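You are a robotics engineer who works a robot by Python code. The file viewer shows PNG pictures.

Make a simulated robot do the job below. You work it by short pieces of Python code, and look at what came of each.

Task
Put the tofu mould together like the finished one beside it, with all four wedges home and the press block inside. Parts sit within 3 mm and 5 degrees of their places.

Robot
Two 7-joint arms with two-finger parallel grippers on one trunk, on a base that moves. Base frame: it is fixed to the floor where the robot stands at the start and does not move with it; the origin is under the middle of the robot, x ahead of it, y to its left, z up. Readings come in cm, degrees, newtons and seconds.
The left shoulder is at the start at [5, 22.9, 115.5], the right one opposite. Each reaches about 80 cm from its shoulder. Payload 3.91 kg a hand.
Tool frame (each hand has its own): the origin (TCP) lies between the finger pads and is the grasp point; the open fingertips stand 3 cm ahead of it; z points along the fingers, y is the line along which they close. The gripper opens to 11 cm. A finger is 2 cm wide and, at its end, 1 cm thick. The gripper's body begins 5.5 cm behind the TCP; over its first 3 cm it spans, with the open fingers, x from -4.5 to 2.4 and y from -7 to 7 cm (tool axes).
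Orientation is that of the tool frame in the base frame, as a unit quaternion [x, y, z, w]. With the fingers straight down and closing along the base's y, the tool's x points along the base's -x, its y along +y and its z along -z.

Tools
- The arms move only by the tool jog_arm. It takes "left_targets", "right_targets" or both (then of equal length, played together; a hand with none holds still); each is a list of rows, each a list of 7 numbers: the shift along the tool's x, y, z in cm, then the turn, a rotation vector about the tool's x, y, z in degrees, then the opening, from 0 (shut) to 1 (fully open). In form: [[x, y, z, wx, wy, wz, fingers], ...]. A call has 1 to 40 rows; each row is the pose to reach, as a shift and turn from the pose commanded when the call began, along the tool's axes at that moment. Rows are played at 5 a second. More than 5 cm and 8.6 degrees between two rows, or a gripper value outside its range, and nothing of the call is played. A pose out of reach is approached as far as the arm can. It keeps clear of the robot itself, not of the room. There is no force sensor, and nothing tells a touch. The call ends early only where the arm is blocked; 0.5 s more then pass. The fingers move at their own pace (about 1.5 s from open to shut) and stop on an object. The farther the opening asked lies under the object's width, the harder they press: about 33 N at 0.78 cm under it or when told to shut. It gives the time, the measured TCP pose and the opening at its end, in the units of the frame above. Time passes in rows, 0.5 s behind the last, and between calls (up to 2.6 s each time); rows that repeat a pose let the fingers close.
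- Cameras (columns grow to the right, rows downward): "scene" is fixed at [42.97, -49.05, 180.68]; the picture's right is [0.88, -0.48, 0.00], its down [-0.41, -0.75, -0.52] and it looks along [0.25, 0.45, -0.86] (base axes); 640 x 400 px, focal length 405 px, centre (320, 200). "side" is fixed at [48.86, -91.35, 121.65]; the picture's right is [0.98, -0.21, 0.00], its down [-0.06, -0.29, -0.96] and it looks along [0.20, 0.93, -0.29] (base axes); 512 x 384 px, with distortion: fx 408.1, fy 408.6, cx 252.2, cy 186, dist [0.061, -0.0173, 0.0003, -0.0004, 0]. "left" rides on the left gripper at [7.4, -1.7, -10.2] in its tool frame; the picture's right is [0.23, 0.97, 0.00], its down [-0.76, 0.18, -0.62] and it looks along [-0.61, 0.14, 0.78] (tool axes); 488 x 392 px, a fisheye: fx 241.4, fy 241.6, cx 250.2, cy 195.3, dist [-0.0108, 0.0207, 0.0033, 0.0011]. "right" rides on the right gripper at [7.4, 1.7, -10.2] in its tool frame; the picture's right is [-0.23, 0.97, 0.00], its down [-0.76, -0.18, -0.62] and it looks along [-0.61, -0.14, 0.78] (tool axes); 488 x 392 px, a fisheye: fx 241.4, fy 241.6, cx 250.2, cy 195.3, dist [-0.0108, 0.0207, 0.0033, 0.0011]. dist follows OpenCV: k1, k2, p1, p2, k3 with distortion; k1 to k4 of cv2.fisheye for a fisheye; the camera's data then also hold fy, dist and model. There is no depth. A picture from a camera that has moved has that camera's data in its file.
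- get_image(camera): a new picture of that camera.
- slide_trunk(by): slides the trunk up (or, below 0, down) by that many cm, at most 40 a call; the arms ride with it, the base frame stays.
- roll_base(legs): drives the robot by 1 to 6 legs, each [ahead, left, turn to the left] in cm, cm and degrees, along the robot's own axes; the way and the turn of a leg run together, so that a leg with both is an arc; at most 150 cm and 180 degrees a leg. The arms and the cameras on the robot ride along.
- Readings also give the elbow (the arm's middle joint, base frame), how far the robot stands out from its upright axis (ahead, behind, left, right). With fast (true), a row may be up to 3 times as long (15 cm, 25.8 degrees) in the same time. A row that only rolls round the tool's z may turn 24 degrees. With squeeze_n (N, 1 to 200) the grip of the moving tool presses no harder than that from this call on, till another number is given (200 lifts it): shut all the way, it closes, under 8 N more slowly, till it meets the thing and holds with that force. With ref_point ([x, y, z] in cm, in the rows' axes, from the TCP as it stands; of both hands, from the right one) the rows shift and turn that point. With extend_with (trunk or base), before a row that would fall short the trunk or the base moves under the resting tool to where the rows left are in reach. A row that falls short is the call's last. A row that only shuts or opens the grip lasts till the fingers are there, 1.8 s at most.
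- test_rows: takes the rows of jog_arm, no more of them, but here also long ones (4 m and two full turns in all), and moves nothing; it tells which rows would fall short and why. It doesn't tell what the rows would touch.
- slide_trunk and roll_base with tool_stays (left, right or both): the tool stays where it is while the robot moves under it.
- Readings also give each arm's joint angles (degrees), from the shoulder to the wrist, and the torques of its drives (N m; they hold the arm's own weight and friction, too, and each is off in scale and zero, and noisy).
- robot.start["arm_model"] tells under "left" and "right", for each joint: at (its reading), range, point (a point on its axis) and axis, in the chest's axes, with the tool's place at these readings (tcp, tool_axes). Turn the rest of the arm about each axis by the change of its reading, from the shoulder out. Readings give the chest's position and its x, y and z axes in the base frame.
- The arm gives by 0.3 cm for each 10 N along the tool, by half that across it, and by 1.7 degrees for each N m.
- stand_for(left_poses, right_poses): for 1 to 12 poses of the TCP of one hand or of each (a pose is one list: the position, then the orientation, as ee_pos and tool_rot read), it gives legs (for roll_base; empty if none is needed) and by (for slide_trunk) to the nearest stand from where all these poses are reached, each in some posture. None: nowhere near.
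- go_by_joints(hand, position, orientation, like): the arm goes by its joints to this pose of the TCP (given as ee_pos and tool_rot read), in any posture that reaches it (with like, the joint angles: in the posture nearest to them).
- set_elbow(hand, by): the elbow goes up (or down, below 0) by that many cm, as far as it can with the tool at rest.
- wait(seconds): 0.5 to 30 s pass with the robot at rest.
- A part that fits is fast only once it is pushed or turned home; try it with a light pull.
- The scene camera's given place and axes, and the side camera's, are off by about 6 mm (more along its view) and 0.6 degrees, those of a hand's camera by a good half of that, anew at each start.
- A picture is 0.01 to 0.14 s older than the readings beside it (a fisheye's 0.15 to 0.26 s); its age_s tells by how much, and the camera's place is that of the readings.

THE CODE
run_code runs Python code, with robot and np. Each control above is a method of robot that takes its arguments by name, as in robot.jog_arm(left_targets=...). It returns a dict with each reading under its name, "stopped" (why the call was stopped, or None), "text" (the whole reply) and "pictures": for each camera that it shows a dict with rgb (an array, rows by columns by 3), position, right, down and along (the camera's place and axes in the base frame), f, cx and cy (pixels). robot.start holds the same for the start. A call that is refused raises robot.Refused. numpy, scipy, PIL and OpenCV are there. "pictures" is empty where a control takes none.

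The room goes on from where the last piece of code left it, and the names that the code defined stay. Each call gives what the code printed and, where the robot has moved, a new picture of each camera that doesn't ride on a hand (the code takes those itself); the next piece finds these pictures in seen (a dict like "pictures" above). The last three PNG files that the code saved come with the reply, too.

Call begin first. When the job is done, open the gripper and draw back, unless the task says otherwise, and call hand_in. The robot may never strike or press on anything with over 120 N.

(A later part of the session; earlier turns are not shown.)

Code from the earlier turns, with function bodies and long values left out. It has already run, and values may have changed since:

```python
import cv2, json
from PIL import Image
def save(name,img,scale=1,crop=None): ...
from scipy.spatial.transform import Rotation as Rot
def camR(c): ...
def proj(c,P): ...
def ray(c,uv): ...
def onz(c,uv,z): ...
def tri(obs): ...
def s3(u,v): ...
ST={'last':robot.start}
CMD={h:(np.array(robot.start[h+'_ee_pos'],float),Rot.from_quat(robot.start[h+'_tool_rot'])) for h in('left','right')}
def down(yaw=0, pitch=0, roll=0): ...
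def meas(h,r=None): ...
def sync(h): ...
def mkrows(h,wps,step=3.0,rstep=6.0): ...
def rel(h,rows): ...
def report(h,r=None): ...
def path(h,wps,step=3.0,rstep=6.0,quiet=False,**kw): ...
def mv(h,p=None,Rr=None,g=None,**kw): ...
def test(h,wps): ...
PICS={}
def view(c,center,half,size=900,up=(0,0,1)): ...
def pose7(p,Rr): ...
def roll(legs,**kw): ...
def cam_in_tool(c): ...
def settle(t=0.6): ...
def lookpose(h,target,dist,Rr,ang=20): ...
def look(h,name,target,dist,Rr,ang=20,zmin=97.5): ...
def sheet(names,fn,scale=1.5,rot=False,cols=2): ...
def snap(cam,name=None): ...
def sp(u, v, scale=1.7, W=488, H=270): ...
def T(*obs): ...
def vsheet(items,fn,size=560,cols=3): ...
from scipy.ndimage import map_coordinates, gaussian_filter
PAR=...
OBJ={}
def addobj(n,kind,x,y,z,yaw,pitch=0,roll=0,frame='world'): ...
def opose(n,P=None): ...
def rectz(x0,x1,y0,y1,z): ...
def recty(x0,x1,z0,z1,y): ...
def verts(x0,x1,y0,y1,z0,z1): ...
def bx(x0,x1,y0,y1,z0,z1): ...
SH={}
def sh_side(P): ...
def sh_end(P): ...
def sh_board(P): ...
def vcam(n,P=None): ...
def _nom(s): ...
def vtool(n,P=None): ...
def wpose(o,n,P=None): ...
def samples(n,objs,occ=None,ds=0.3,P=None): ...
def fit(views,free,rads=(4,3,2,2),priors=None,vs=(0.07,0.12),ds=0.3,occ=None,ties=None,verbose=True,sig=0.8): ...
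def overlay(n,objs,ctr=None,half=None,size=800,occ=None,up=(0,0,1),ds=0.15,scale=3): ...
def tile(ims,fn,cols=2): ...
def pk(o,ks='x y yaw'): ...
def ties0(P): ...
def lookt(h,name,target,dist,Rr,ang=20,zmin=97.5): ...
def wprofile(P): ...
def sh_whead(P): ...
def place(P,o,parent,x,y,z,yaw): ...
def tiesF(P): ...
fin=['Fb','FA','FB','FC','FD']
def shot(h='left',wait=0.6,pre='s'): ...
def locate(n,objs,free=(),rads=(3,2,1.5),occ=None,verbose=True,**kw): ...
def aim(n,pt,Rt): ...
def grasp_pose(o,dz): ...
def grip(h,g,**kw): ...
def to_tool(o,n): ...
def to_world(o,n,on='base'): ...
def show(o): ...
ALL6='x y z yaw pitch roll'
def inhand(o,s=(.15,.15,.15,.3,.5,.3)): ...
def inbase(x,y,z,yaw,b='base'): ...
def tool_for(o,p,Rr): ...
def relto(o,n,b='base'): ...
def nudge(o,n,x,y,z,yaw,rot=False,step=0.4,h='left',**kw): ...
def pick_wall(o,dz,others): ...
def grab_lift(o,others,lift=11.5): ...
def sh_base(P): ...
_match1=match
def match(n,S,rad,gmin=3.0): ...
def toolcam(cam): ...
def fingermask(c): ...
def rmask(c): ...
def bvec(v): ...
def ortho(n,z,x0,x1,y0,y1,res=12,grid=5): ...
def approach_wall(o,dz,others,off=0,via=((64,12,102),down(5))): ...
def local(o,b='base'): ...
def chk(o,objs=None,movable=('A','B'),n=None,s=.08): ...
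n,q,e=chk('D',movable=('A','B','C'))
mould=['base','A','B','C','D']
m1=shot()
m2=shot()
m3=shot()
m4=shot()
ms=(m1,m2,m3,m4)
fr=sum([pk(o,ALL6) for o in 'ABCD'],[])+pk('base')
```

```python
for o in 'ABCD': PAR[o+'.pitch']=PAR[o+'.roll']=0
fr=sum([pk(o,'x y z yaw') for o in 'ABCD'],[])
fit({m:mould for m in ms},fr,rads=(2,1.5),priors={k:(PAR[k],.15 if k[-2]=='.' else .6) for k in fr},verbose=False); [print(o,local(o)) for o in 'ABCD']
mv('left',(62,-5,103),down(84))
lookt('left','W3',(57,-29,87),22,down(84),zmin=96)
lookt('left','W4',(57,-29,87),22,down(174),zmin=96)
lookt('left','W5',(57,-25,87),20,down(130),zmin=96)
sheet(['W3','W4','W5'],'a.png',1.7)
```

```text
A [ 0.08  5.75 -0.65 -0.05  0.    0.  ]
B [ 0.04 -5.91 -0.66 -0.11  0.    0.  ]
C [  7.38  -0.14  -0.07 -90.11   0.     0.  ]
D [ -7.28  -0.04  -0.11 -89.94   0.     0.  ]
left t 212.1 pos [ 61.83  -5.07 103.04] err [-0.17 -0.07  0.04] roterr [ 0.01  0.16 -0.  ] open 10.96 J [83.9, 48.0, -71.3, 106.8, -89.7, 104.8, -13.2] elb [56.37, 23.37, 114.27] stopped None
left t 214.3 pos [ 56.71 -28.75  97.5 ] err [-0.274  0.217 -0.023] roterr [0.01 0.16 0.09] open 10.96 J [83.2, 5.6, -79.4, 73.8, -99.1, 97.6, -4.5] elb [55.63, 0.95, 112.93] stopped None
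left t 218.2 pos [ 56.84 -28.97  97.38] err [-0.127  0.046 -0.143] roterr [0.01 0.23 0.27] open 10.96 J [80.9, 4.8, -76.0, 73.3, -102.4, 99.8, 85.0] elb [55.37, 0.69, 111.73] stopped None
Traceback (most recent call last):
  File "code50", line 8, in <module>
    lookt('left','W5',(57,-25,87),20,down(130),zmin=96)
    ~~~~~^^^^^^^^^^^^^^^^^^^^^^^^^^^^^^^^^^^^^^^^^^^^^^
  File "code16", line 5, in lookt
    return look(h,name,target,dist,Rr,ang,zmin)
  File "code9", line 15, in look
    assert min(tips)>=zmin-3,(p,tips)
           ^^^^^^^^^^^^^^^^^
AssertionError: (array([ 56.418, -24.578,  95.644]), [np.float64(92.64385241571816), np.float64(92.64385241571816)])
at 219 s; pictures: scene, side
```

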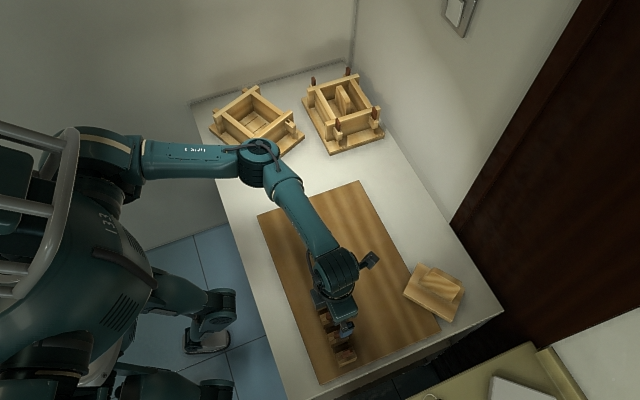

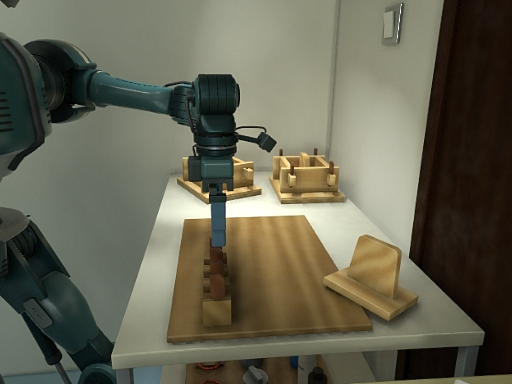

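```python
for m in('W3','W4'): locate(m,['board'])
sheet(['W3','W4'],'a.png',1.7)
tile([view(vcam(m),(56.5,-30.5,88),10,800,up=(1,0,0))['rgb'] for m in('W1','W4','s16','W3')],'b.png')
```

```text
n 179 med|e| 0.076

W3 true tcp [ 56.892 -28.639  97.417] minus cmd [-0.092  0.328 -0.107] [0.06 0.06 0.09]
n 211 med|e| 0.135

W4 true tcp [ 56.99  -28.918  97.425] minus cmd [ 0.023  0.099 -0.098] [0.07 0.14 0.12]
at 219 s; pictures: a.png, b.png
```

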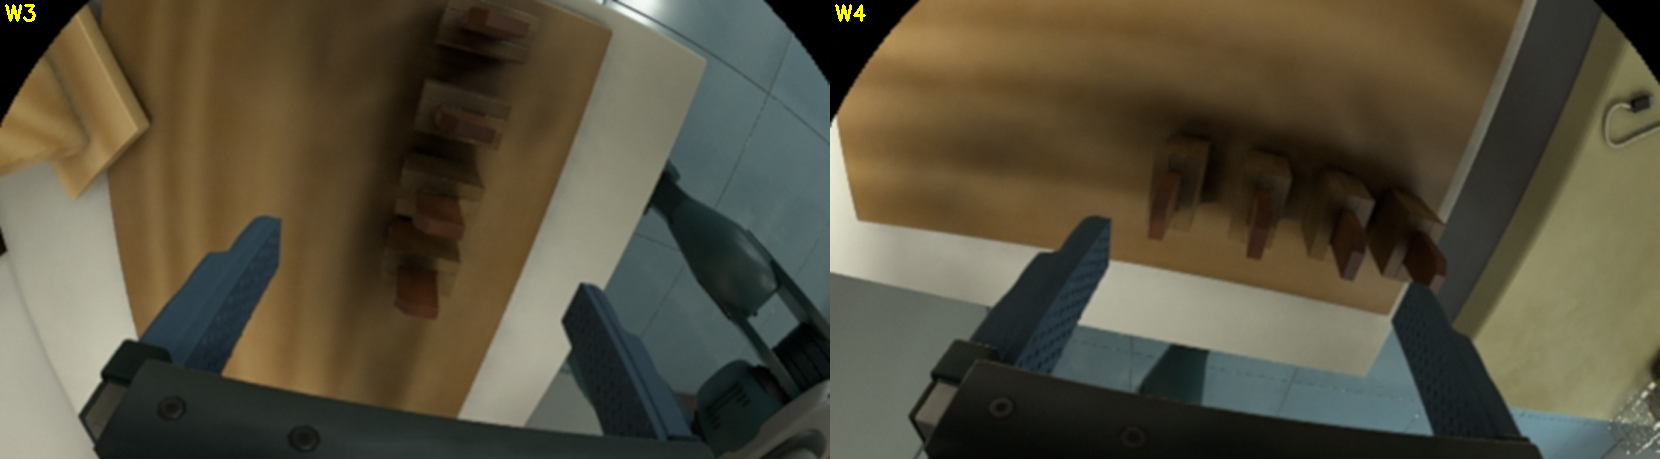

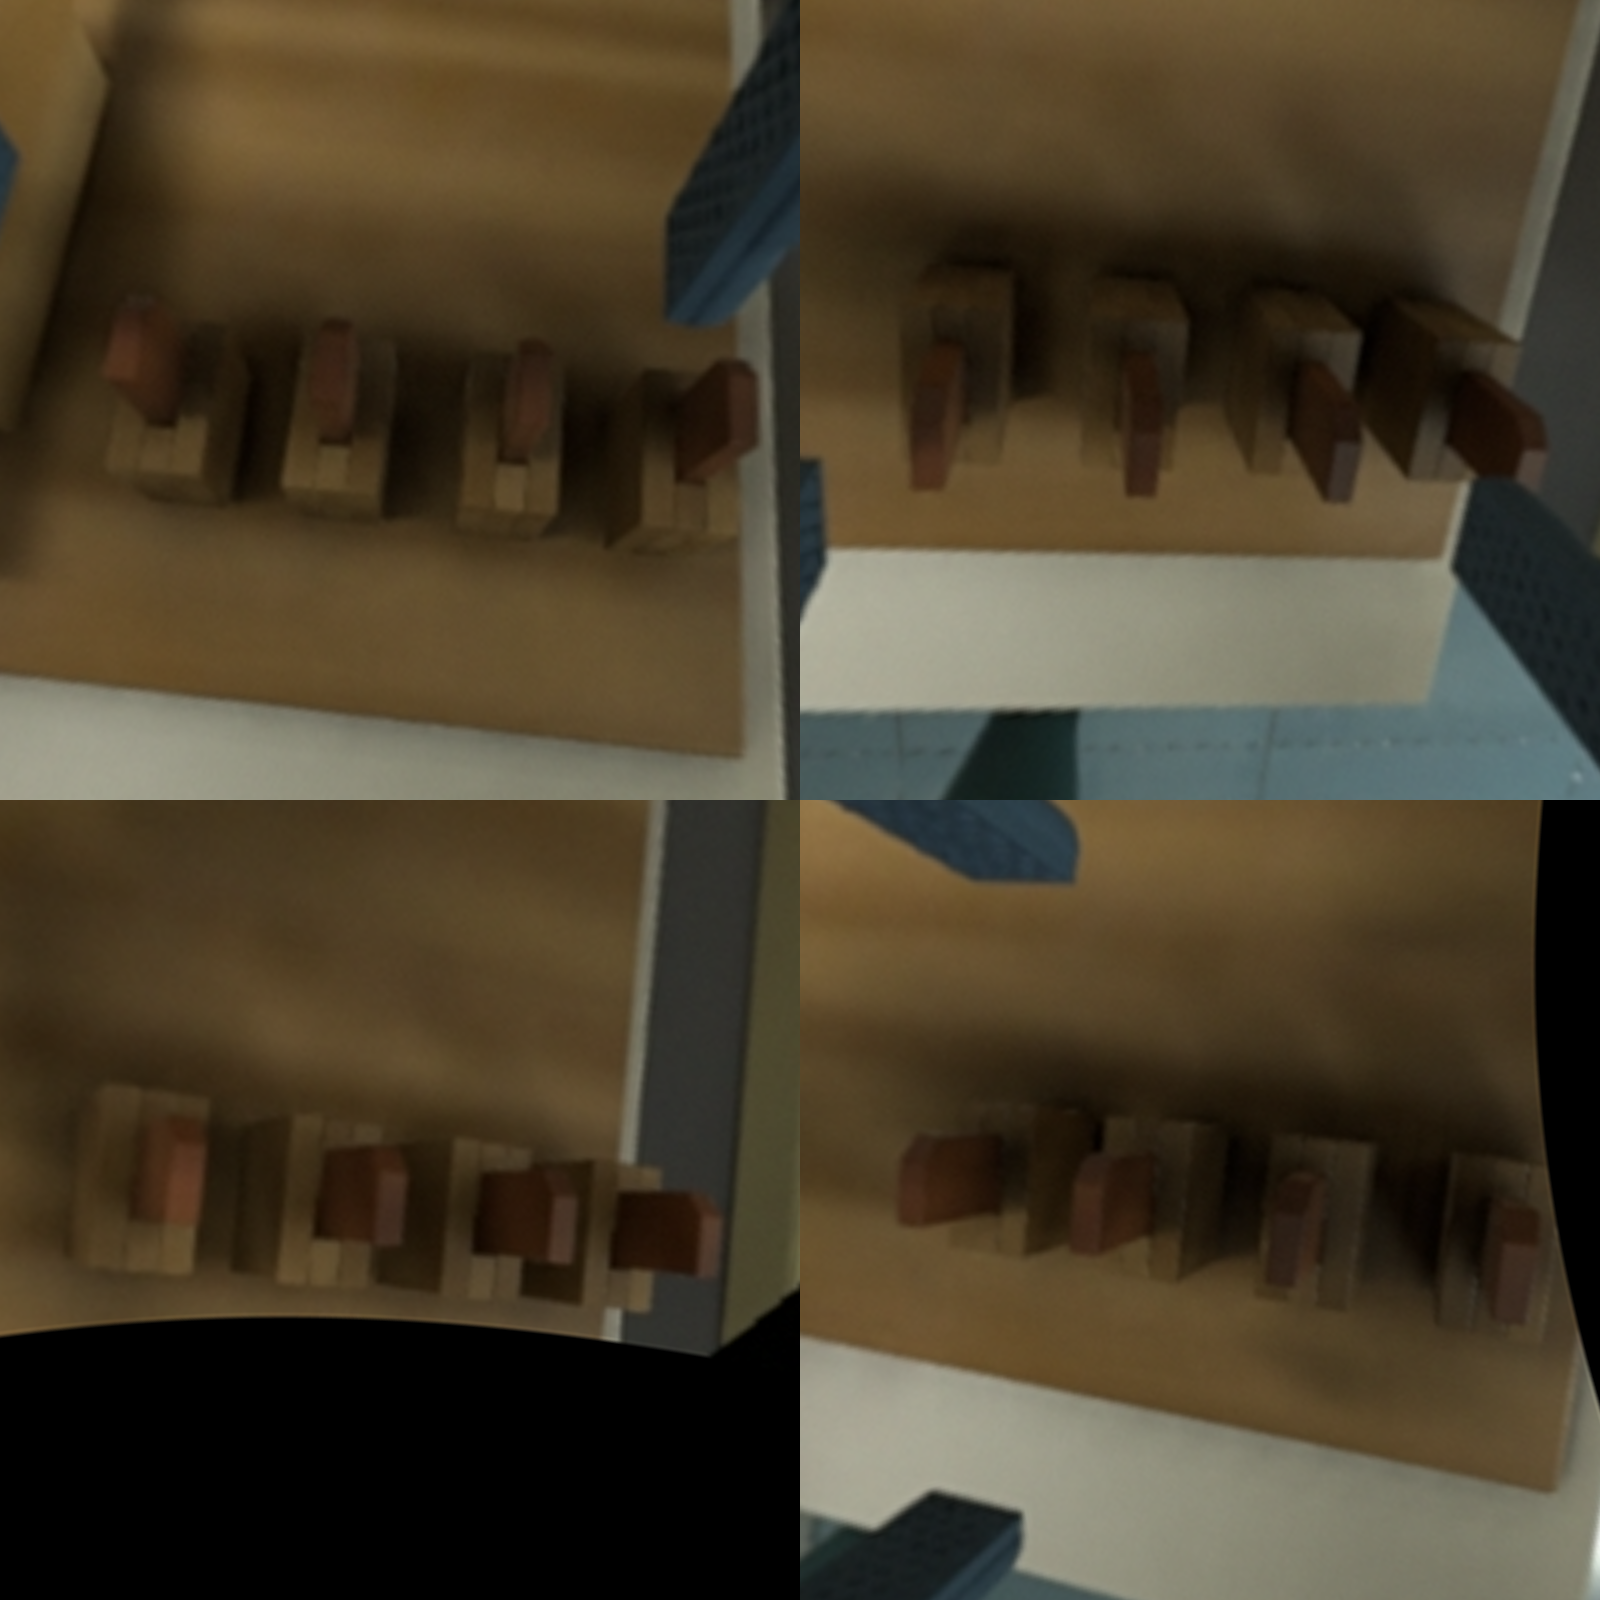

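```python
VW={m:view(vcam(m),(56.5,-30.5,88),10,800,up=(1,0,0)) for m in('W1','W4','s16','W3')}
def TV(*obs):
    P,res=tri([(VW[n],np.array((u%800,v%800),float)) for n,u,v in obs]); print(P,[tuple(r) for r in np.array(res).tolist()]); return P
w0=[TV(('W4',927,489),('s16',184,1226),('W3',912,1226),('W1',118,377)),
    TV(('W4',1141,495),('s16',388,1246),('W3',1085,1253)),
    TV(('W4',1340,501),('s16',562,1263),('W3',1280,1286)),
    TV(('s16',708,1278),('W3',1512,1326),('W1',745,447))]
h0=[TV(('W1',108,469),('s16',103,1270)),TV(('W1',196,475),('s16',191,1275),('W4',1003,462)),TV(('W1',281,487),('s16',280,1283),('W4',1082,464)),TV(('s16',294,1116),('W3',1103,1118)),TV(('s16',381,1125),('W3',1196,1123),('W4',1186,314))]
```

```text
[ 55.985 -24.352  90.993] [(2.5, 1.5), (-0.8, -1.6), (2.1, -0.3), (-3.6, -0.3)]
[ 55.522 -28.762  91.045] [(-0.6, 2.2), (-0.7, -1.7), (1.5, -0.3)]
[ 55.066 -33.173  91.178] [(-3.1, 4.0), (-0.0, -1.9), (3.7, -2.0)]
[ 54.467 -37.615  91.102] [(-0.2, 2.7), (3.3, -0.1), (-2.9, -2.8)]
[ 54.867 -23.312  87.618] [(1.6, -2.1), (-1.6, 2.4)]
[ 54.744 -25.421  87.26 ] [(1.6, 0.3), (0.3, -0.7), (-1.8, 0.7)]
[ 54.486 -27.537  87.219] [(0.7, -1.1), (-3.3, -0.8), (2.3, 1.9)]
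[ 58.544 -27.8    87.728] [(-0.1, -1.0), (0.1, 0.9)]
[ 58.462 -30.243  87.325] [(-1.4, -1.8), (1.5, -1.2), (-0.0, 3.2)]
at 219 s; pictures: none, as the robot has not moved
```

```python
PAR.update(oL=3.9,oW=2.4,oH=4.4)
def sh_holder(P):
    a=P['oL']/2;b=P['oW']/2; return rectz(-a,a,-b,b,P['oH'])+verts(-a,a,-b,b,0,P['oH']),[bx(-a,a,-b,b,0,P['oH'])]
SH['holder']=sh_holder
for i in range(4):
    addobj(f'K{i}','whead',w0[i][0],w0[i][1],87.5,-6.3); addobj(f'H{i}','holder',w0[i][0]+.8,w0[i][1]-.1,PAR['board.z'],-6.3)
_match2=match
def match(n,S,rad,gmin=3.0):
    c=PICS[n]; S=_match2(n,S,rad,gmin)
    W=[d for d in S if OBJ[d['o']]['kind'] in('whead','wedge') and len(d['t'])]
    if W:
        if 'rim' not in c:
            f=c['fim']; red=420*(f[...,0]-f[...,1])/(f.sum(2)+25); lum=45*np.log(f.mean(2)+10)
            c['rim']=np.stack([red,lum,lum*0],-1)*np.sqrt(3)
        keep=c['fim']; c['fim']=c['rim']
        try: _match1(n,W,rad,gmin)
        finally: c['fim']=keep
    return S
Ks=[f'K{i}' for i in range(4)]; Hs_=[f'H{i}' for i in range(4)]
PAR.update(wt=.65,hw=2.1,hw0=2.1,ch=.5,chz=.5,hh=3.6)
VK={m:Ks+Hs_+['board'] for m in('W1','W2','W3','W4','s16','s4','P5','s29')}
def tiesK(P):
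    for i in range(1,4): P[f'K{i}.z']=P['K0.z']
fr=sum([pk(o,'x y') for o in Ks+Hs_],[])+['K0.z','oL','oW','oH']
fit(VK,fr,rads=(5,4,3),ties=tiesK,ds=.2)
fit(VK,fr+sum([pk(o,'yaw') for o in Ks],[])+'wt hw hw0 ch chz'.split(),rads=(2.5,2,1.5),ties=tiesK,ds=.2)
tile([overlay(m,Ks+Hs_,(56.5,-30.5,88),10,(800,450),up=(1,0,0),ds=.2) for m in('W1','W4','s16','W3','W2','s4')],'a.png')
```

```text
n 5887 med|e| 0.236
K0.x=56.045(0.015)  K0.y=-24.293(0.017)  K1.x=55.553(0.014)  K1.y=-28.778(0.018)  K2.x=55.077(0.015)  K2.y=-33.279(0.020)  K3.x=54.586(0.015)  K3.y=-37.748(0.023)  H0.x=56.940(0.016)  H0.y=-24.401(0.016)  H1.x=56.457(0.017)  H1.y=-28.896(0.017)  H2.x=55.958(0.017)  H2.y=-33.398(0.019)  H3.x=55.470(0.016)  H3.y=-37.909(0.024)  K0.z=87.188(0.026)  oL=4.185(0.015)  oW=2.434(0.012)  oH=4.140(0.029)
n 5561 med|e| 0.181
K0.x=56.040(0.019)  K0.y=-24.343(0.023)  K1.x=55.537(0.017)  K1.y=-28.814(0.024)  K2.x=55.047(0.018)  K2.y=-33.301(0.026)  K3.x=54.545(0.020)  K3.y=-37.738(0.032)  H0.x=56.920(0.017)  H0.y=-24.426(0.018)  H1.x=56.431(0.018)  H1.y=-28.917(0.018)  H2.x=55.939(0.018)  H2.y=-33.409(0.020)  H3.x=55.442(0.017)  H3.y=-37.907(0.025)  K0.z=87.279(0.028)  oL=4.175(0.017)  oW=2.421(0.013)  oH=4.246(0.031)  K0.yaw=-5.719(0.911)  K1.yaw=-5.655(0.912)  K2.yaw=-5.898(0.974)  K3.yaw=-6.648(1.024)  wt=0.689(0.013)  hw=2.100(0.023)  hw0=2.119(0.025)  ch=0.595(0.029)  chz=0.567(0.061)
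at 219 s; pictures: a.png
```

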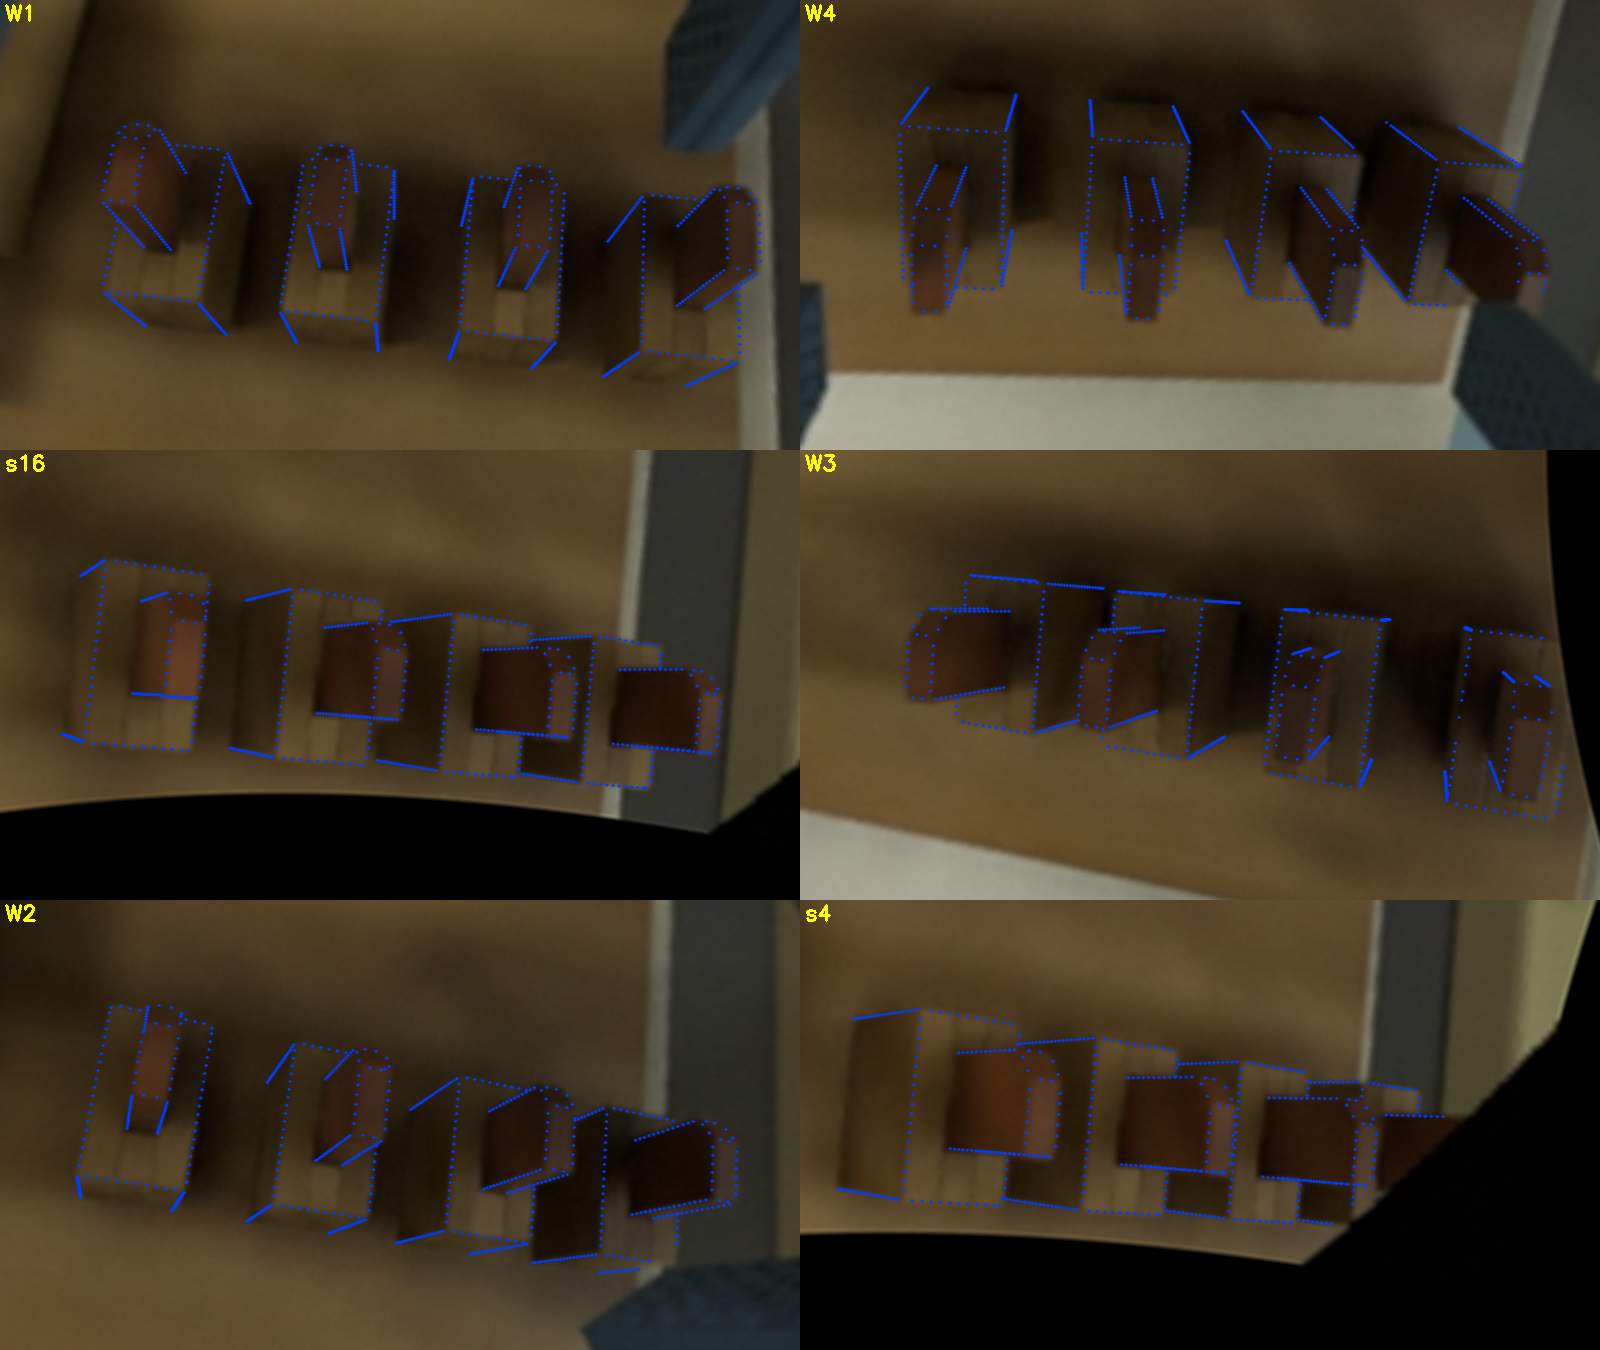

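```python
for o in Ks: PAR[o+'.yaw']=-6.3
rack=lambda: [k for k in Ks if OBJ[k]['frame']=='world' and OBJ[k].get('on','board')=='board']+Hs_+['board']
def approach_wedge(o,yaw,ox=1.3,oz=4.0):
    p,Rr=opose(o); gp=p+Rr.apply([ox,0,oz]); gR=down(yaw)
    path('left',[(gp+[0,0,8],gR,0.25)]); mv('left',gp+[0,0,4],gR,step=1,quiet=True)
    n=shot(); locate(n,rack(),ds=.2)
    pc,Rc=aim(n,gp,gR); mv('left',pc+[0,0,2],Rc,step=1,quiet=True); mv('left',pc,Rc,step=.7,quiet=True)
    for it in range(3):
        n=shot(); p,Rr=locate(n,rack(),ds=.2,verbose=False); d=gR.inv().apply(p-gp); print(n,'to goal (tool axes)',d,np.degrees((Rr*gR.inv()).as_rotvec()))
        if abs(d[1])<.06 and abs(d[0])<.12 and abs(d[2])<.15: break
        if it<2: mv('left',CMD['left'][0]+(gp-p)*.55,quiet=True)
    return n
n=approach_wedge('K0',173.7)
Image.fromarray(overlay(n,rack())).save('a.png')
```

```text
left t 219.6 pos [ 57.22 -24.53  99.35] err [-0.112 -0.045  0.071] roterr [ 0.1  -0.35 -0.12] open 5.58 J [83.7, 13.5, -76.5, 84.0, -97.7, 101.4, 87.2] elb [56.96, 4.75, 112.71] stopped None
n 733 med|e| 0.222

s63 true tcp [ 57.407 -24.279  95.225] minus cmd [ 0.074  0.206 -0.054] [-0.01 -0.29 -0.03]
s64 to goal (tool axes) [-0.025  0.084  0.055] [ 0.257  0.254 -0.066]
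s65 to goal (tool axes) [-0.011  0.083  0.052] [ 0.282  0.268 -0.055]
s66 to goal (tool axes) [ 0.13   0.015 -0.064] [ 0.266  0.286 -0.044]
at 226 s; pictures: scene, side, a.png
```

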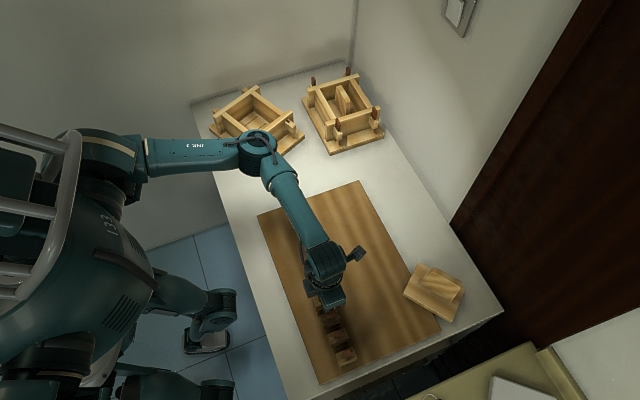

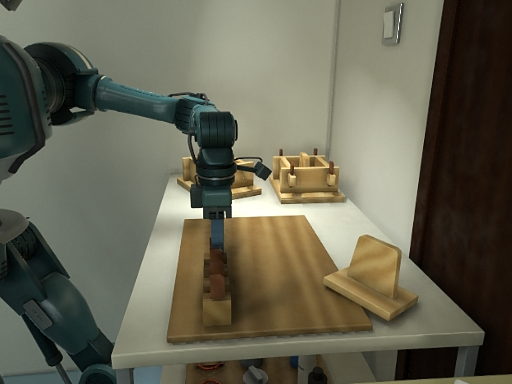

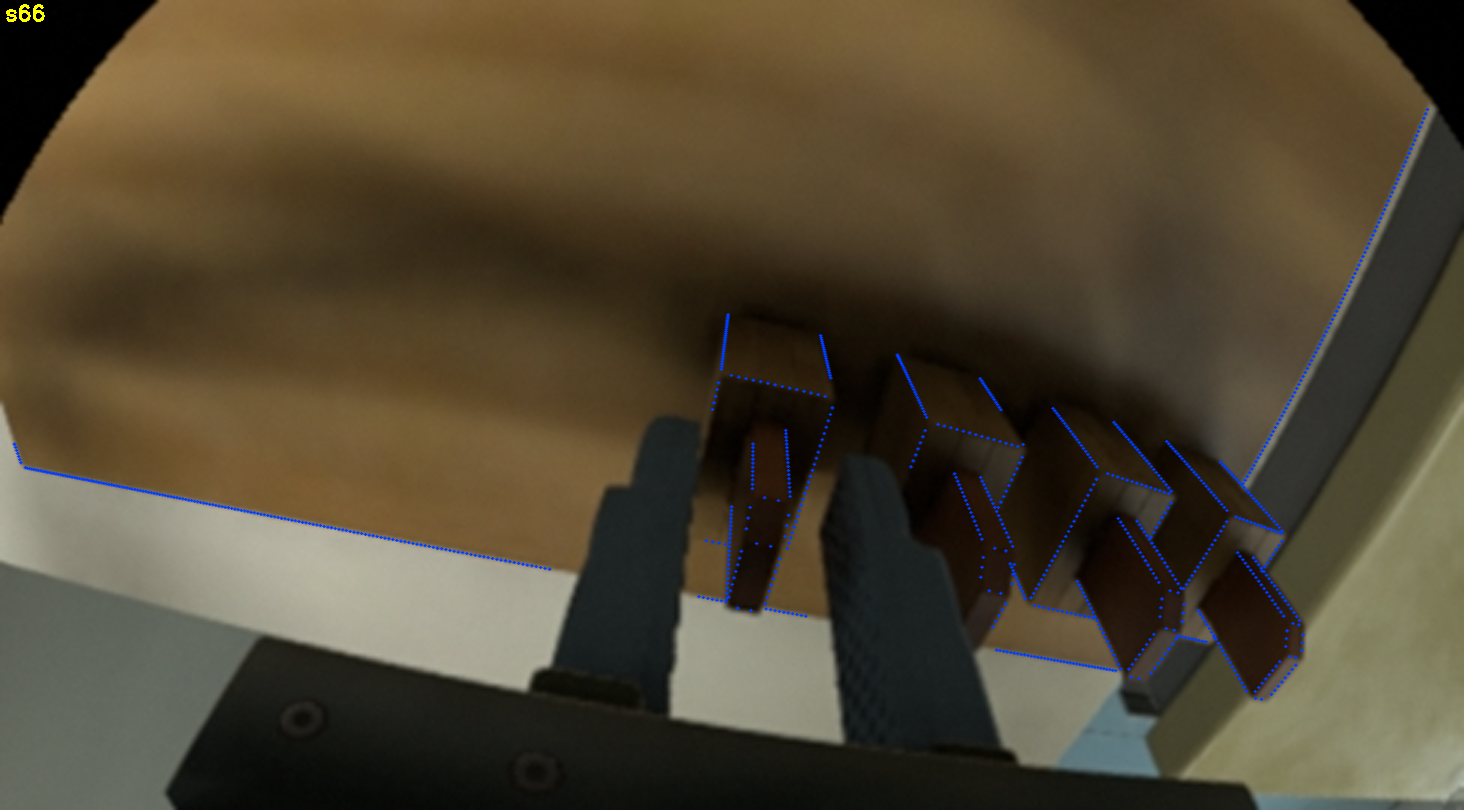

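```python
def grab_wedge(o):
    grip('left',0.0)
    others=[k for k in rack() if k!=o]
    n1=shot(); locate(n1,others,occ=[o],ds=.2,verbose=False); to_tool(o,n1); show(o)
    p0=CMD['left'][0].copy()
    mv('left',p0+[0,0,1.5],step=.4,quiet=True); mv('left',p0+[0,0,5],step=.7,quiet=True); mv('left',p0+[0,0,13],step=2)
    return n1
n1=grab_wedge('K0')
n2=shot(); snap('side','d1')
save('a.png',PICS[n2]['rgb'],6,(180,90,330,250))
c=PICS['d1']; u=proj(c,CMD['left'][0]+[0,0,-3])[0].astype(int); save('b.png',c['rgb'],10,(u[0]-40,u[1]-50,u[0]+40,u[1]+50))
```

```text
left t 226.5 pos [ 57.32 -24.49  91.22] err [ 0.032  0.113 -0.172] roterr [ 0.24  0.04 -0.04] open 0.63 J [76.7, 13.7, -81.2, 82.7, -103.3, 94.0, 85.7] elb [56.34, 5.64, 108.75] stopped None
K0 tool [ -1.416   0.053   4.097  -0.043   0.261 179.776]
left t 230.9 pos [ 57.16 -24.56 104.53] err [-0.128  0.043  0.138] roterr [ 0.12 -0.07 -0.03] open 0.61 J [93.1, 13.2, -80.2, 81.6, -88.2, 101.1, 87.1] elb [56.93, 4.62, 117.61] stopped None
at 231 s; pictures: scene, side, a.png, b.png
```

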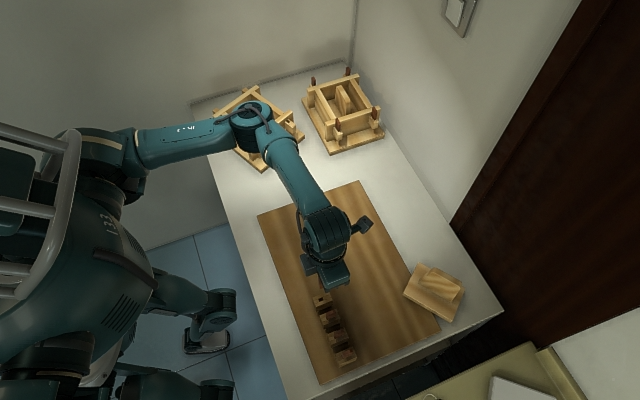

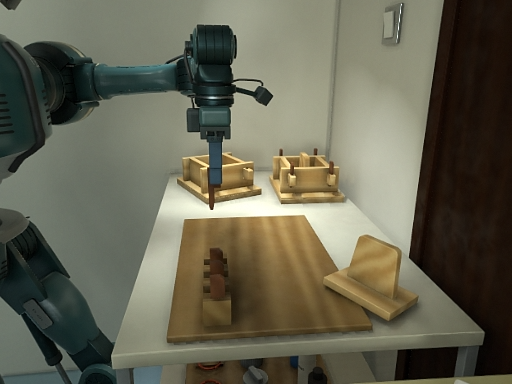

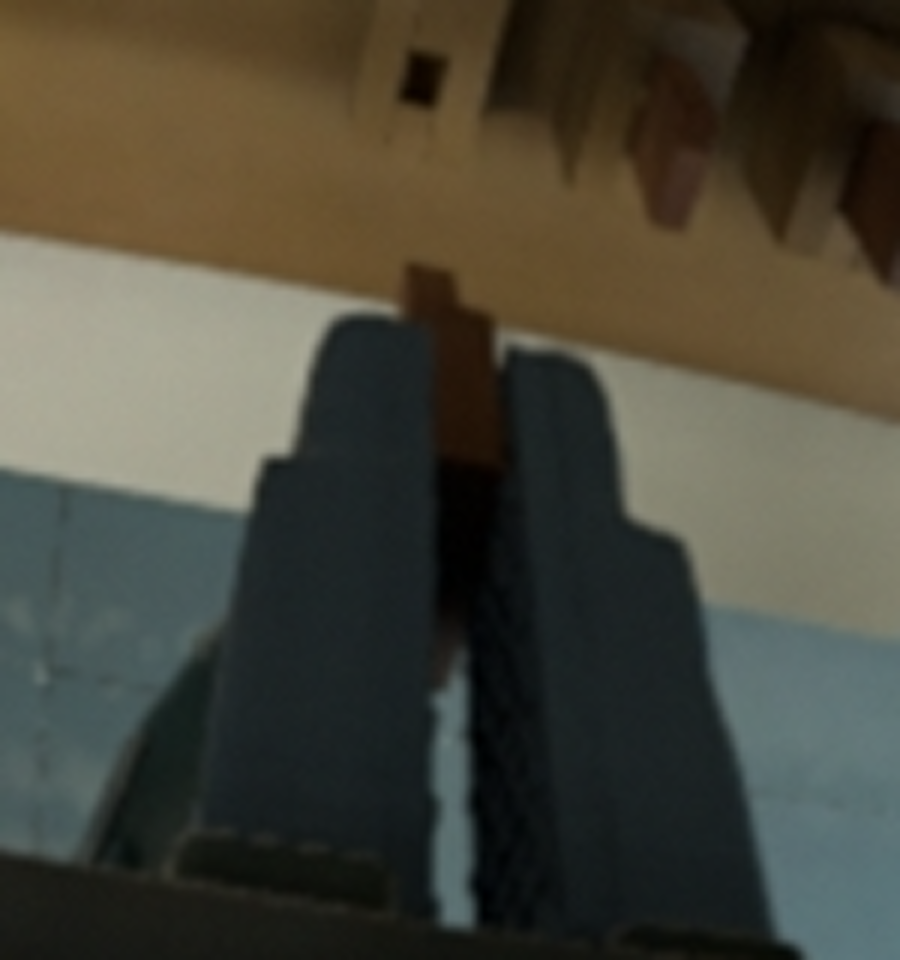

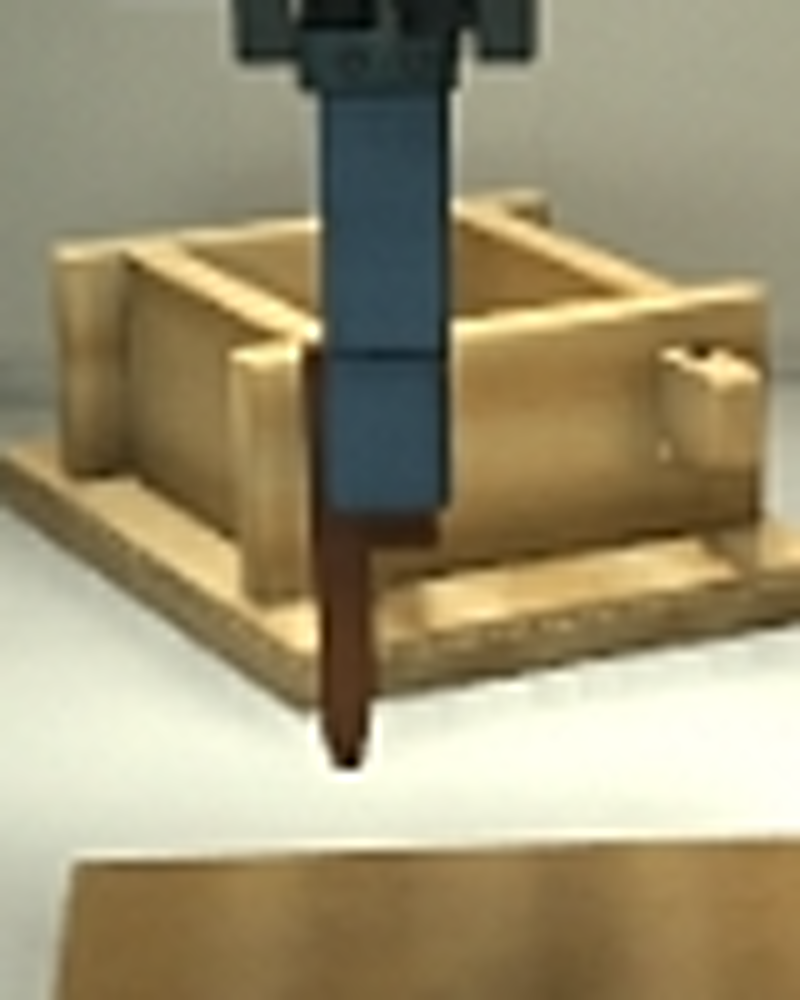

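```python
test('left',[((50,-36,115),down(178))])
mv('left',(50,-36,115),down(178)); settle()
snap('side','d2'); snap('left','k2')
c=PICS['d2']; u=proj(c,CMD['left'][0]+[0,0,-3])[0].astype(int); print(u); save('b.png',c['rgb'],10,(u[0]-40,u[1]-55,u[0]+40,u[1]+50))
```

```text
every row is in reach
left t 233.2 pos [ 50.02 -36.01 114.99] err [ 0.02 -0.01 -0.01] roterr [-0.   -0.23 -0.29] open 0.61 J [109.2, -13.2, -81.4, 51.1, -77.8, 104.7, 89.6] elb [48.74, -7.17, 125.9] stopped None
[172 135]
at 234 s; pictures: scene, side, b.png
```

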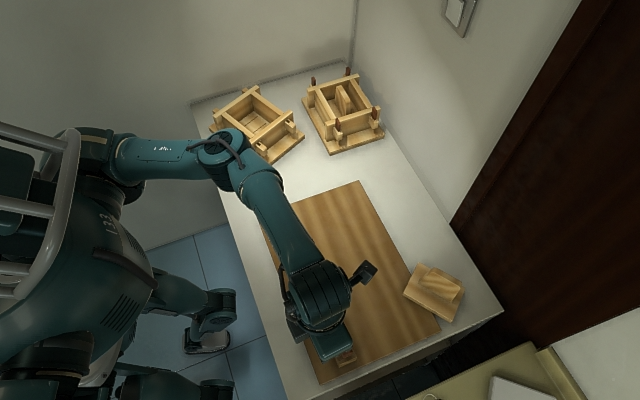

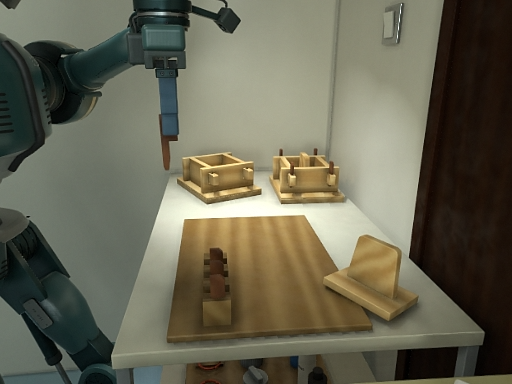

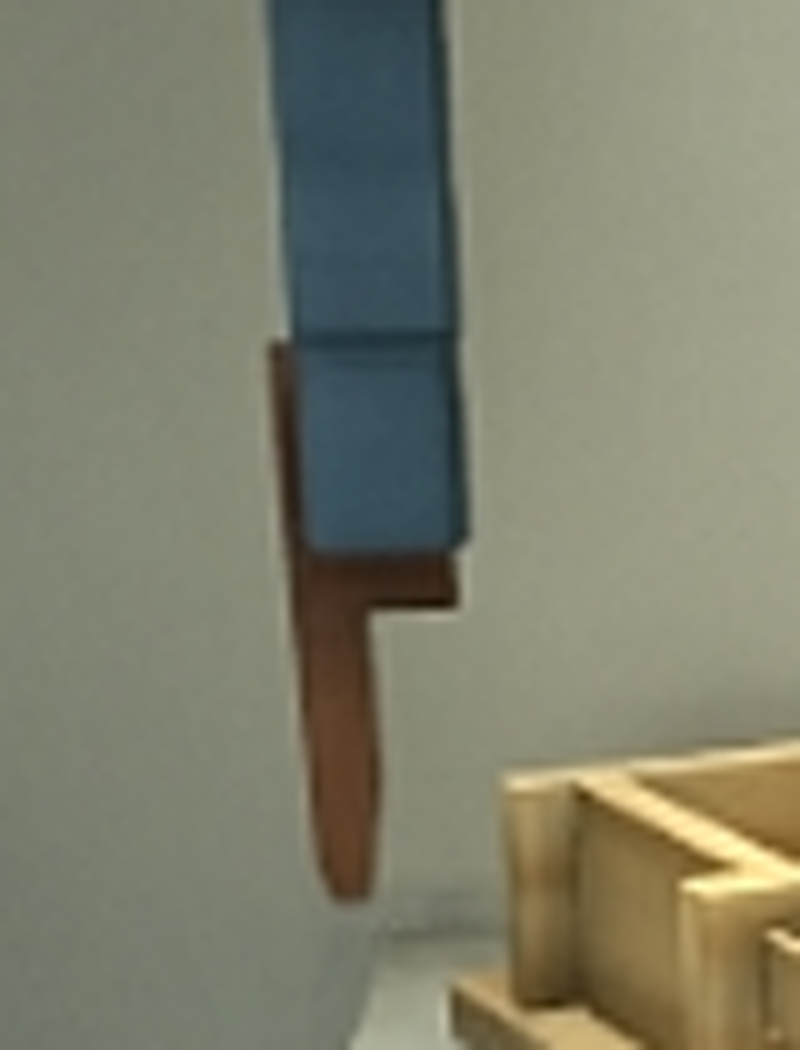

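```python
mountS=['side#'+k for k in 'xyzabc']
fit({'d2':mould+fin+['board']},mountS,rads=(6,4,3,2,1.5),ds=.6)
locate('k2',['board']+Hs_+Ks[1:],ds=.2)
def toolplane(sn,tp,tR,y=0.,res=90,x0=-3,x1=3,z0=-2,z1=9.5):
    v=vcam(sn); sg=1 if tR.apply([1,0,0])@v['right']>0 else -1
    xs=np.arange(x0,x1,1/res)*sg; zs=np.arange(z0,z1,1/res); X,Z=np.meshgrid(xs,zs)
    m=proj(v,tR.apply(np.stack([X.ravel(),np.full(X.size,y),Z.ravel()],1))+tp).astype(np.float32)
    im=cv2.remap(v['rgb'],m[:,0].reshape(X.shape),m[:,1].reshape(X.shape),cv2.INTER_CUBIC); raw=im.copy()
    for x in range(x0,x1): c=int((x-x0)*res); cv2.line(im,(c,0),(c,im.shape[0]),(0,160,255),1); cv2.putText(im,f'{x*sg}',(c+2,12),0,.45,(255,0,0),1)
    for z in range(z0,int(z1)+1): r=int((z-z0)*res); cv2.line(im,(0,r),(im.shape[1],r),(0,160,255),1); cv2.putText(im,f'{z}',(2,r-2),0,.45,(255,0,0),1)
    return im,raw,xs,zs
def profile(sn,tp,tR,zz):
    im,raw,xs,zs=toolplane(sn,tp,tR); g=raw.astype(float)[...,1]; out={}
    for z in zz:
        r=int((z-zs[0])*90); row=g[r-12:r+12].mean(0); bg=(np.median(row[:60]),np.median(row[-60:])); fg=np.percentile(row,8)
        idx=np.where(row<(min(bg)+fg)/2+5)[0]; out[z]=(xs[idx[0]],xs[idx[-1]]) if len(idx) else None
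    return im,out
tp,tR=vtool('k2'); im,out=profile('d2',tp,tR,[-1.5,-.5,1,2,3.5,4.5,5,5.5,6,6.5,7,7.5,7.9])
for z,v in out.items(): print(z,np.round(v,2) if v else None)
Image.fromarray(im).save('a.png')
```

```text
n 697 med|e| 0.297
side#x=-0.134(0.128)  side#y=-0.728(0.087)  side#z=0.829(0.095)  side#a=-0.589(0.045)  side#b=0.291(0.071)  side#c=-0.370(0.085)
n 596 med|e| 0.205

k2 true tcp [ 50.088 -35.95  115.019] minus cmd [0.088 0.05  0.019] [ 0.07 -0.23 -0.2 ]
-1.5 [-1.16  1.03]
-0.5 [-1.17  1.03]
1 [-1.46  0.99]
2 [-1.44  0.99]
3.5 [-1.38  0.78]
4.5 [-1.34 -0.37]
5 [-1.36 -0.36]
5.5 [-1.33 -0.34]
6 [-1.3  -0.34]
6.5 [-1.31  2.53]
7 [-1.24  2.26]
7.5 [-1.16  2.24]
7.9 [1.24 2.62]
at 234 s; pictures: a.png
```

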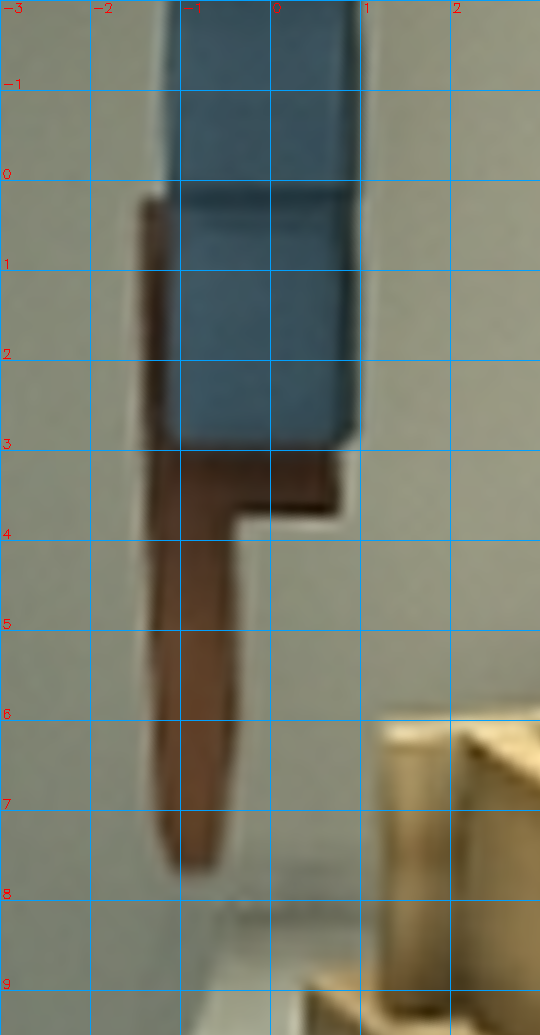

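```python
PAR.update(shl=4.0,sh1=1.0,shb=3.1,shf=2.7,tb=.25,tf=.72,wt=.67,hw=2.1,hw0=2.1,ch=.6,chz=.6)
def wprofile(P): return [(0,-P['shb']),(0,0),(0,P['hh']),(P['hw']-P['ch'],P['hh']),(P['hw'],P['hh']-P['chz']),(P['hw0'],0),(P['sh1'],0),(P['sh1'],-P['shf']),(P['tf'],-P['shl']),(P['tb'],-P['shl'])]
def sh_wedge(P):
    h=P['wt']/2; pr=wprofile(P); E=[]
    for (a,b),(c,d) in zip(pr,pr[1:]+pr[:1]):
        for y in(-h,h): E.append(((a,y,b),(c,y,d)))
    for i in(2,3,4,5,8,9): a,b=pr[i]; E.append(((a,-h,b),(a,h,b)))
    return E,sh_whead(P)[1]+[bx(0,P['sh1'],-h,h,-P['shf'],0),bx(P['tb'],P['tf'],-h,h,-P['shl'],0)]
SH['wedge']=sh_wedge
def silh(sn,kn,o,show_=False):
    """in-hand x and pitch of a wedge from its outline in the side picture, fingers as the reference"""
    tp,tR=vtool(kn); im,raw,xs,zs=toolplane(sn,tp,tR,x0=-3,x1=3); g=gaussian_filter(raw.astype(float)[...,1],(6,1))
    def edges(z,lo,hi):
        r=int((z-zs[0])*90); d=np.gradient(g[r]); out=[]
        for c in(lo,hi):
            k=np.where(np.abs(xs-c)<.3)[0]; j=k[np.abs(d[k]).argmax()]; out.append(xs[j])
        return out
    fz=np.arange(-1.6,-.2,.2); fc=np.mean([np.mean(edges(z,-1.1,1.1)) for z in fz])
    s=1 if PAR[o+'.x']<0 else -1; bz=np.arange(.8,6.1,.2); b=np.array([edges(z,-s*1.38,0)[0] for z in bz])-fc
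    fzz=np.arange(4.3,6.1,.2); f=np.array([edges(z,-s*.35,0)[0] for z in fzz])-fc
    pb=np.polyfit(bz-3.8,b,1); print('finger centre',round(fc,3),'back at shoulder',pb[1].round(3),'lean',np.degrees(pb[0]).round(2),'front',f.mean().round(3),np.degrees(np.polyfit(fzz,f,1)[0]).round(2)); print(b.round(2))
    if show_: Image.fromarray(im).save('b.png')
    return pb
silh('d2','k2','K0')
OBJ['K0']['kind']='wedge'; PAR.update({'K0.pitch':1.5,'K0.x':-1.37,'K0.y':.045,'K0.z':4.05})
fit({m:Ks[1:]+Hs_+['board'] for m in('W1','W2','W3','W4','s16','s4','P5','s63','s66')},sum([pk(o,'x y pitch roll') for o in Ks[1:]],[]),rads=(2,1.5),ds=.2)
v=toolcam('left'); v['rgb']=PICS['k2']['rgb']; 
def tooloverlay(n,o,half=3,size=800):
    tp,tR=vtool(n); c=dict(PICS[n]); keep=PICS[n].get('mask3'); PICS[n]['mask3']=np.zeros((392,488),bool)
    im=overlay(n,[o],tp+tR.apply([0,0,4]),half,size,up=tR.apply([0,0,-1]),ds=.15); PICS[n].pop('mask3'); return im
Image.fromarray(tooloverlay('k2','K0')).save('a.png')
```

```text
finger centre -0.079 back at shoulder -1.297 lean 1.51 front -0.277 0.85
[-1.38 -1.35 -1.35 -1.35 -1.37 -1.35 -1.33 -1.33 -1.33 -1.34 -1.33 -1.33 -1.31 -1.31 -1.31 -1.32 -1.3  -1.29 -1.28 -1.27 -1.27 -1.28 -1.28 -1.27 -1.24 -1.22
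 -1.22]
n 6170 med|e| 0.181
K1.x=55.564(0.022)  K1.y=-28.803(0.031)  K1.pitch=-0.890(0.454)  K1.roll=-0.005(0.547)  K2.x=55.089(0.022)  K2.y=-33.361(0.030)  K2.pitch=-0.941(0.444)  K2.roll=-0.804(0.527)  K3.x=54.601(0.024)  K3.y=-37.853(0.038)  K3.pitch=-0.879(0.530)  K3.roll=-1.433(0.668)
at 234 s; pictures: a.png
```

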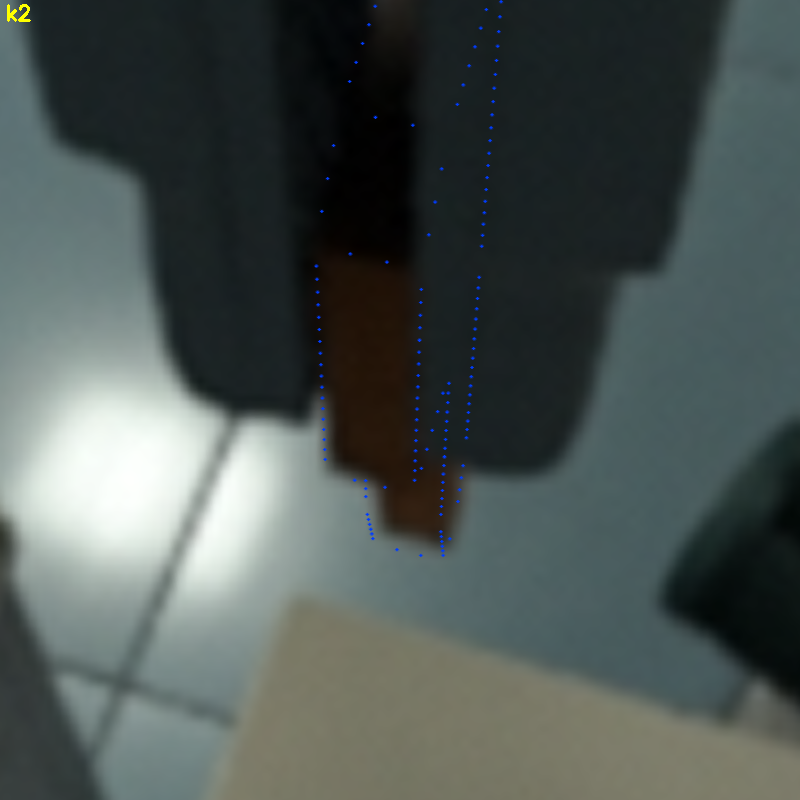

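```python
for k in Ks[1:]: PAR[k+'.roll']=0; PAR[k+'.pitch']=-.9
fit({m:Ks[1:]+Hs_+['board'] for m in('W1','W2','W3','W4','s16','s4','P5','s63','s66')},sum([pk(o,'x y') for o in Ks[1:]],[]),rads=(2,1.5),ds=.2)
PAR.update({'K0.pitch':1.2,'K0.x':-1.38,'K0.y':.04,'K0.z':4.03,'K0.roll':179.86,'K0.yaw':0})
def slot(S,E,s):
    a=local(S); e=local(E); x_face=e[0]+s*.8; x_out=a[0]+s*(6.5+PAR['sl1']); y=a[1]+np.tan(np.radians(a[3]))*s*8.7
    gap=(s*(x_out-x_face)-1.0)/2
    return np.array([x_face+s*gap,y,a[2]+PAR['tz1']]),(0 if s>0 else 180)+a[3],gap
def wchk(o,S,E,s,n=None,movable=None,sd=.05):
    n=n or shot(); mvb=movable if movable is not None else (S,E); fr=sum([pk(m,'x y') for m in mvb],[])
    locate(n,mould+placed,free=fr,priors={k:(PAR[k],sd) for k in fr},occ=[o],verbose=False,rads=(4,3,2,1.5),ds=.2)
    t,yaw,gap=slot(S,E,s); p,Rr=wpose(o,n); bp,bR=opose('base'); q=bR.inv().apply(p-bp)-t
    tip=bR.inv().apply(p+Rr.apply([.5,0,-4])-bp)-t-[s*.5,0,0]
    e=np.degrees((bR.inv()*Rr*Rot.from_euler('z',yaw,degrees=True).inv()).as_rotvec()); tp,tR=vtool(n)
    print(n,'shoulder',q.round(2),'tip',tip.round(2),'rot',e.round(2),'gap',round(gap,2),'true-cmd',bR.inv().apply(tp-PICS[n]['cmd'][0]).round(2),'verr',np.array([PAR[n+'@'+k] for k in 'xyzabc']).round(2),'tq',ST['last']['left_joint torques'])
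    return n,q,tip,e
placed=[]
def hover_wedge(o,S,E,s):
    t,yaw,gap=slot(S,E,s); tp,tR=tool_for(o,*inbase(t[0]+s*.15,t[1],t[2]+6.6,yaw)); print(t,yaw,gap,tp)
    hi=np.array([tp[0],tp[1],104.5])
    path('left',[((62,0,106),down(108.3)),(hi,tR)],step=3,rstep=7); mv('left',tp,tR,step=1,quiet=True)
    return wchk(o,S,E,s)
n,q,tip,e=hover_wedge('K0','B','D',-1)
Image.fromarray(overlay(n,mould+['K0'])).save('a.png')
```

```text
n 6190 med|e| 0.185
K1.x=55.565(0.012)  K1.y=-28.802(0.011)  K2.x=55.096(0.012)  K2.y=-33.319(0.011)  K3.x=54.606(0.013)  K3.y=-37.780(0.014)
[-8.165 -5.893  5.84 ] 179.89 0.0850396805232645 [ 73.528  24.993 100.375]
left t 238.9 pos [ 73.35  25.22 104.48] err [-0.178  0.227 -0.02 ] roterr [-0.06 -0.06  0.09] open 0.61 J [93.3, 79.0, -80.4, 82.8, -92.0, 103.5, -43.7] elb [46.71, 36.69, 117.0] stopped None
s69 shoulder [-0.19 -0.12  6.46] tip [-0.19 -0.13  2.46] rot [-0.21  0.11  0.06] gap 0.07 true-cmd [-0.03 -0.08 -0.13] verr [ 0.09  0.05 -0.08 -0.01 -0.09 -0.12] tq [8.04, 0.68, 4.98, -0.32, -0.03, -0.08, 0.08]
at 241 s; pictures: scene, side, a.png
```

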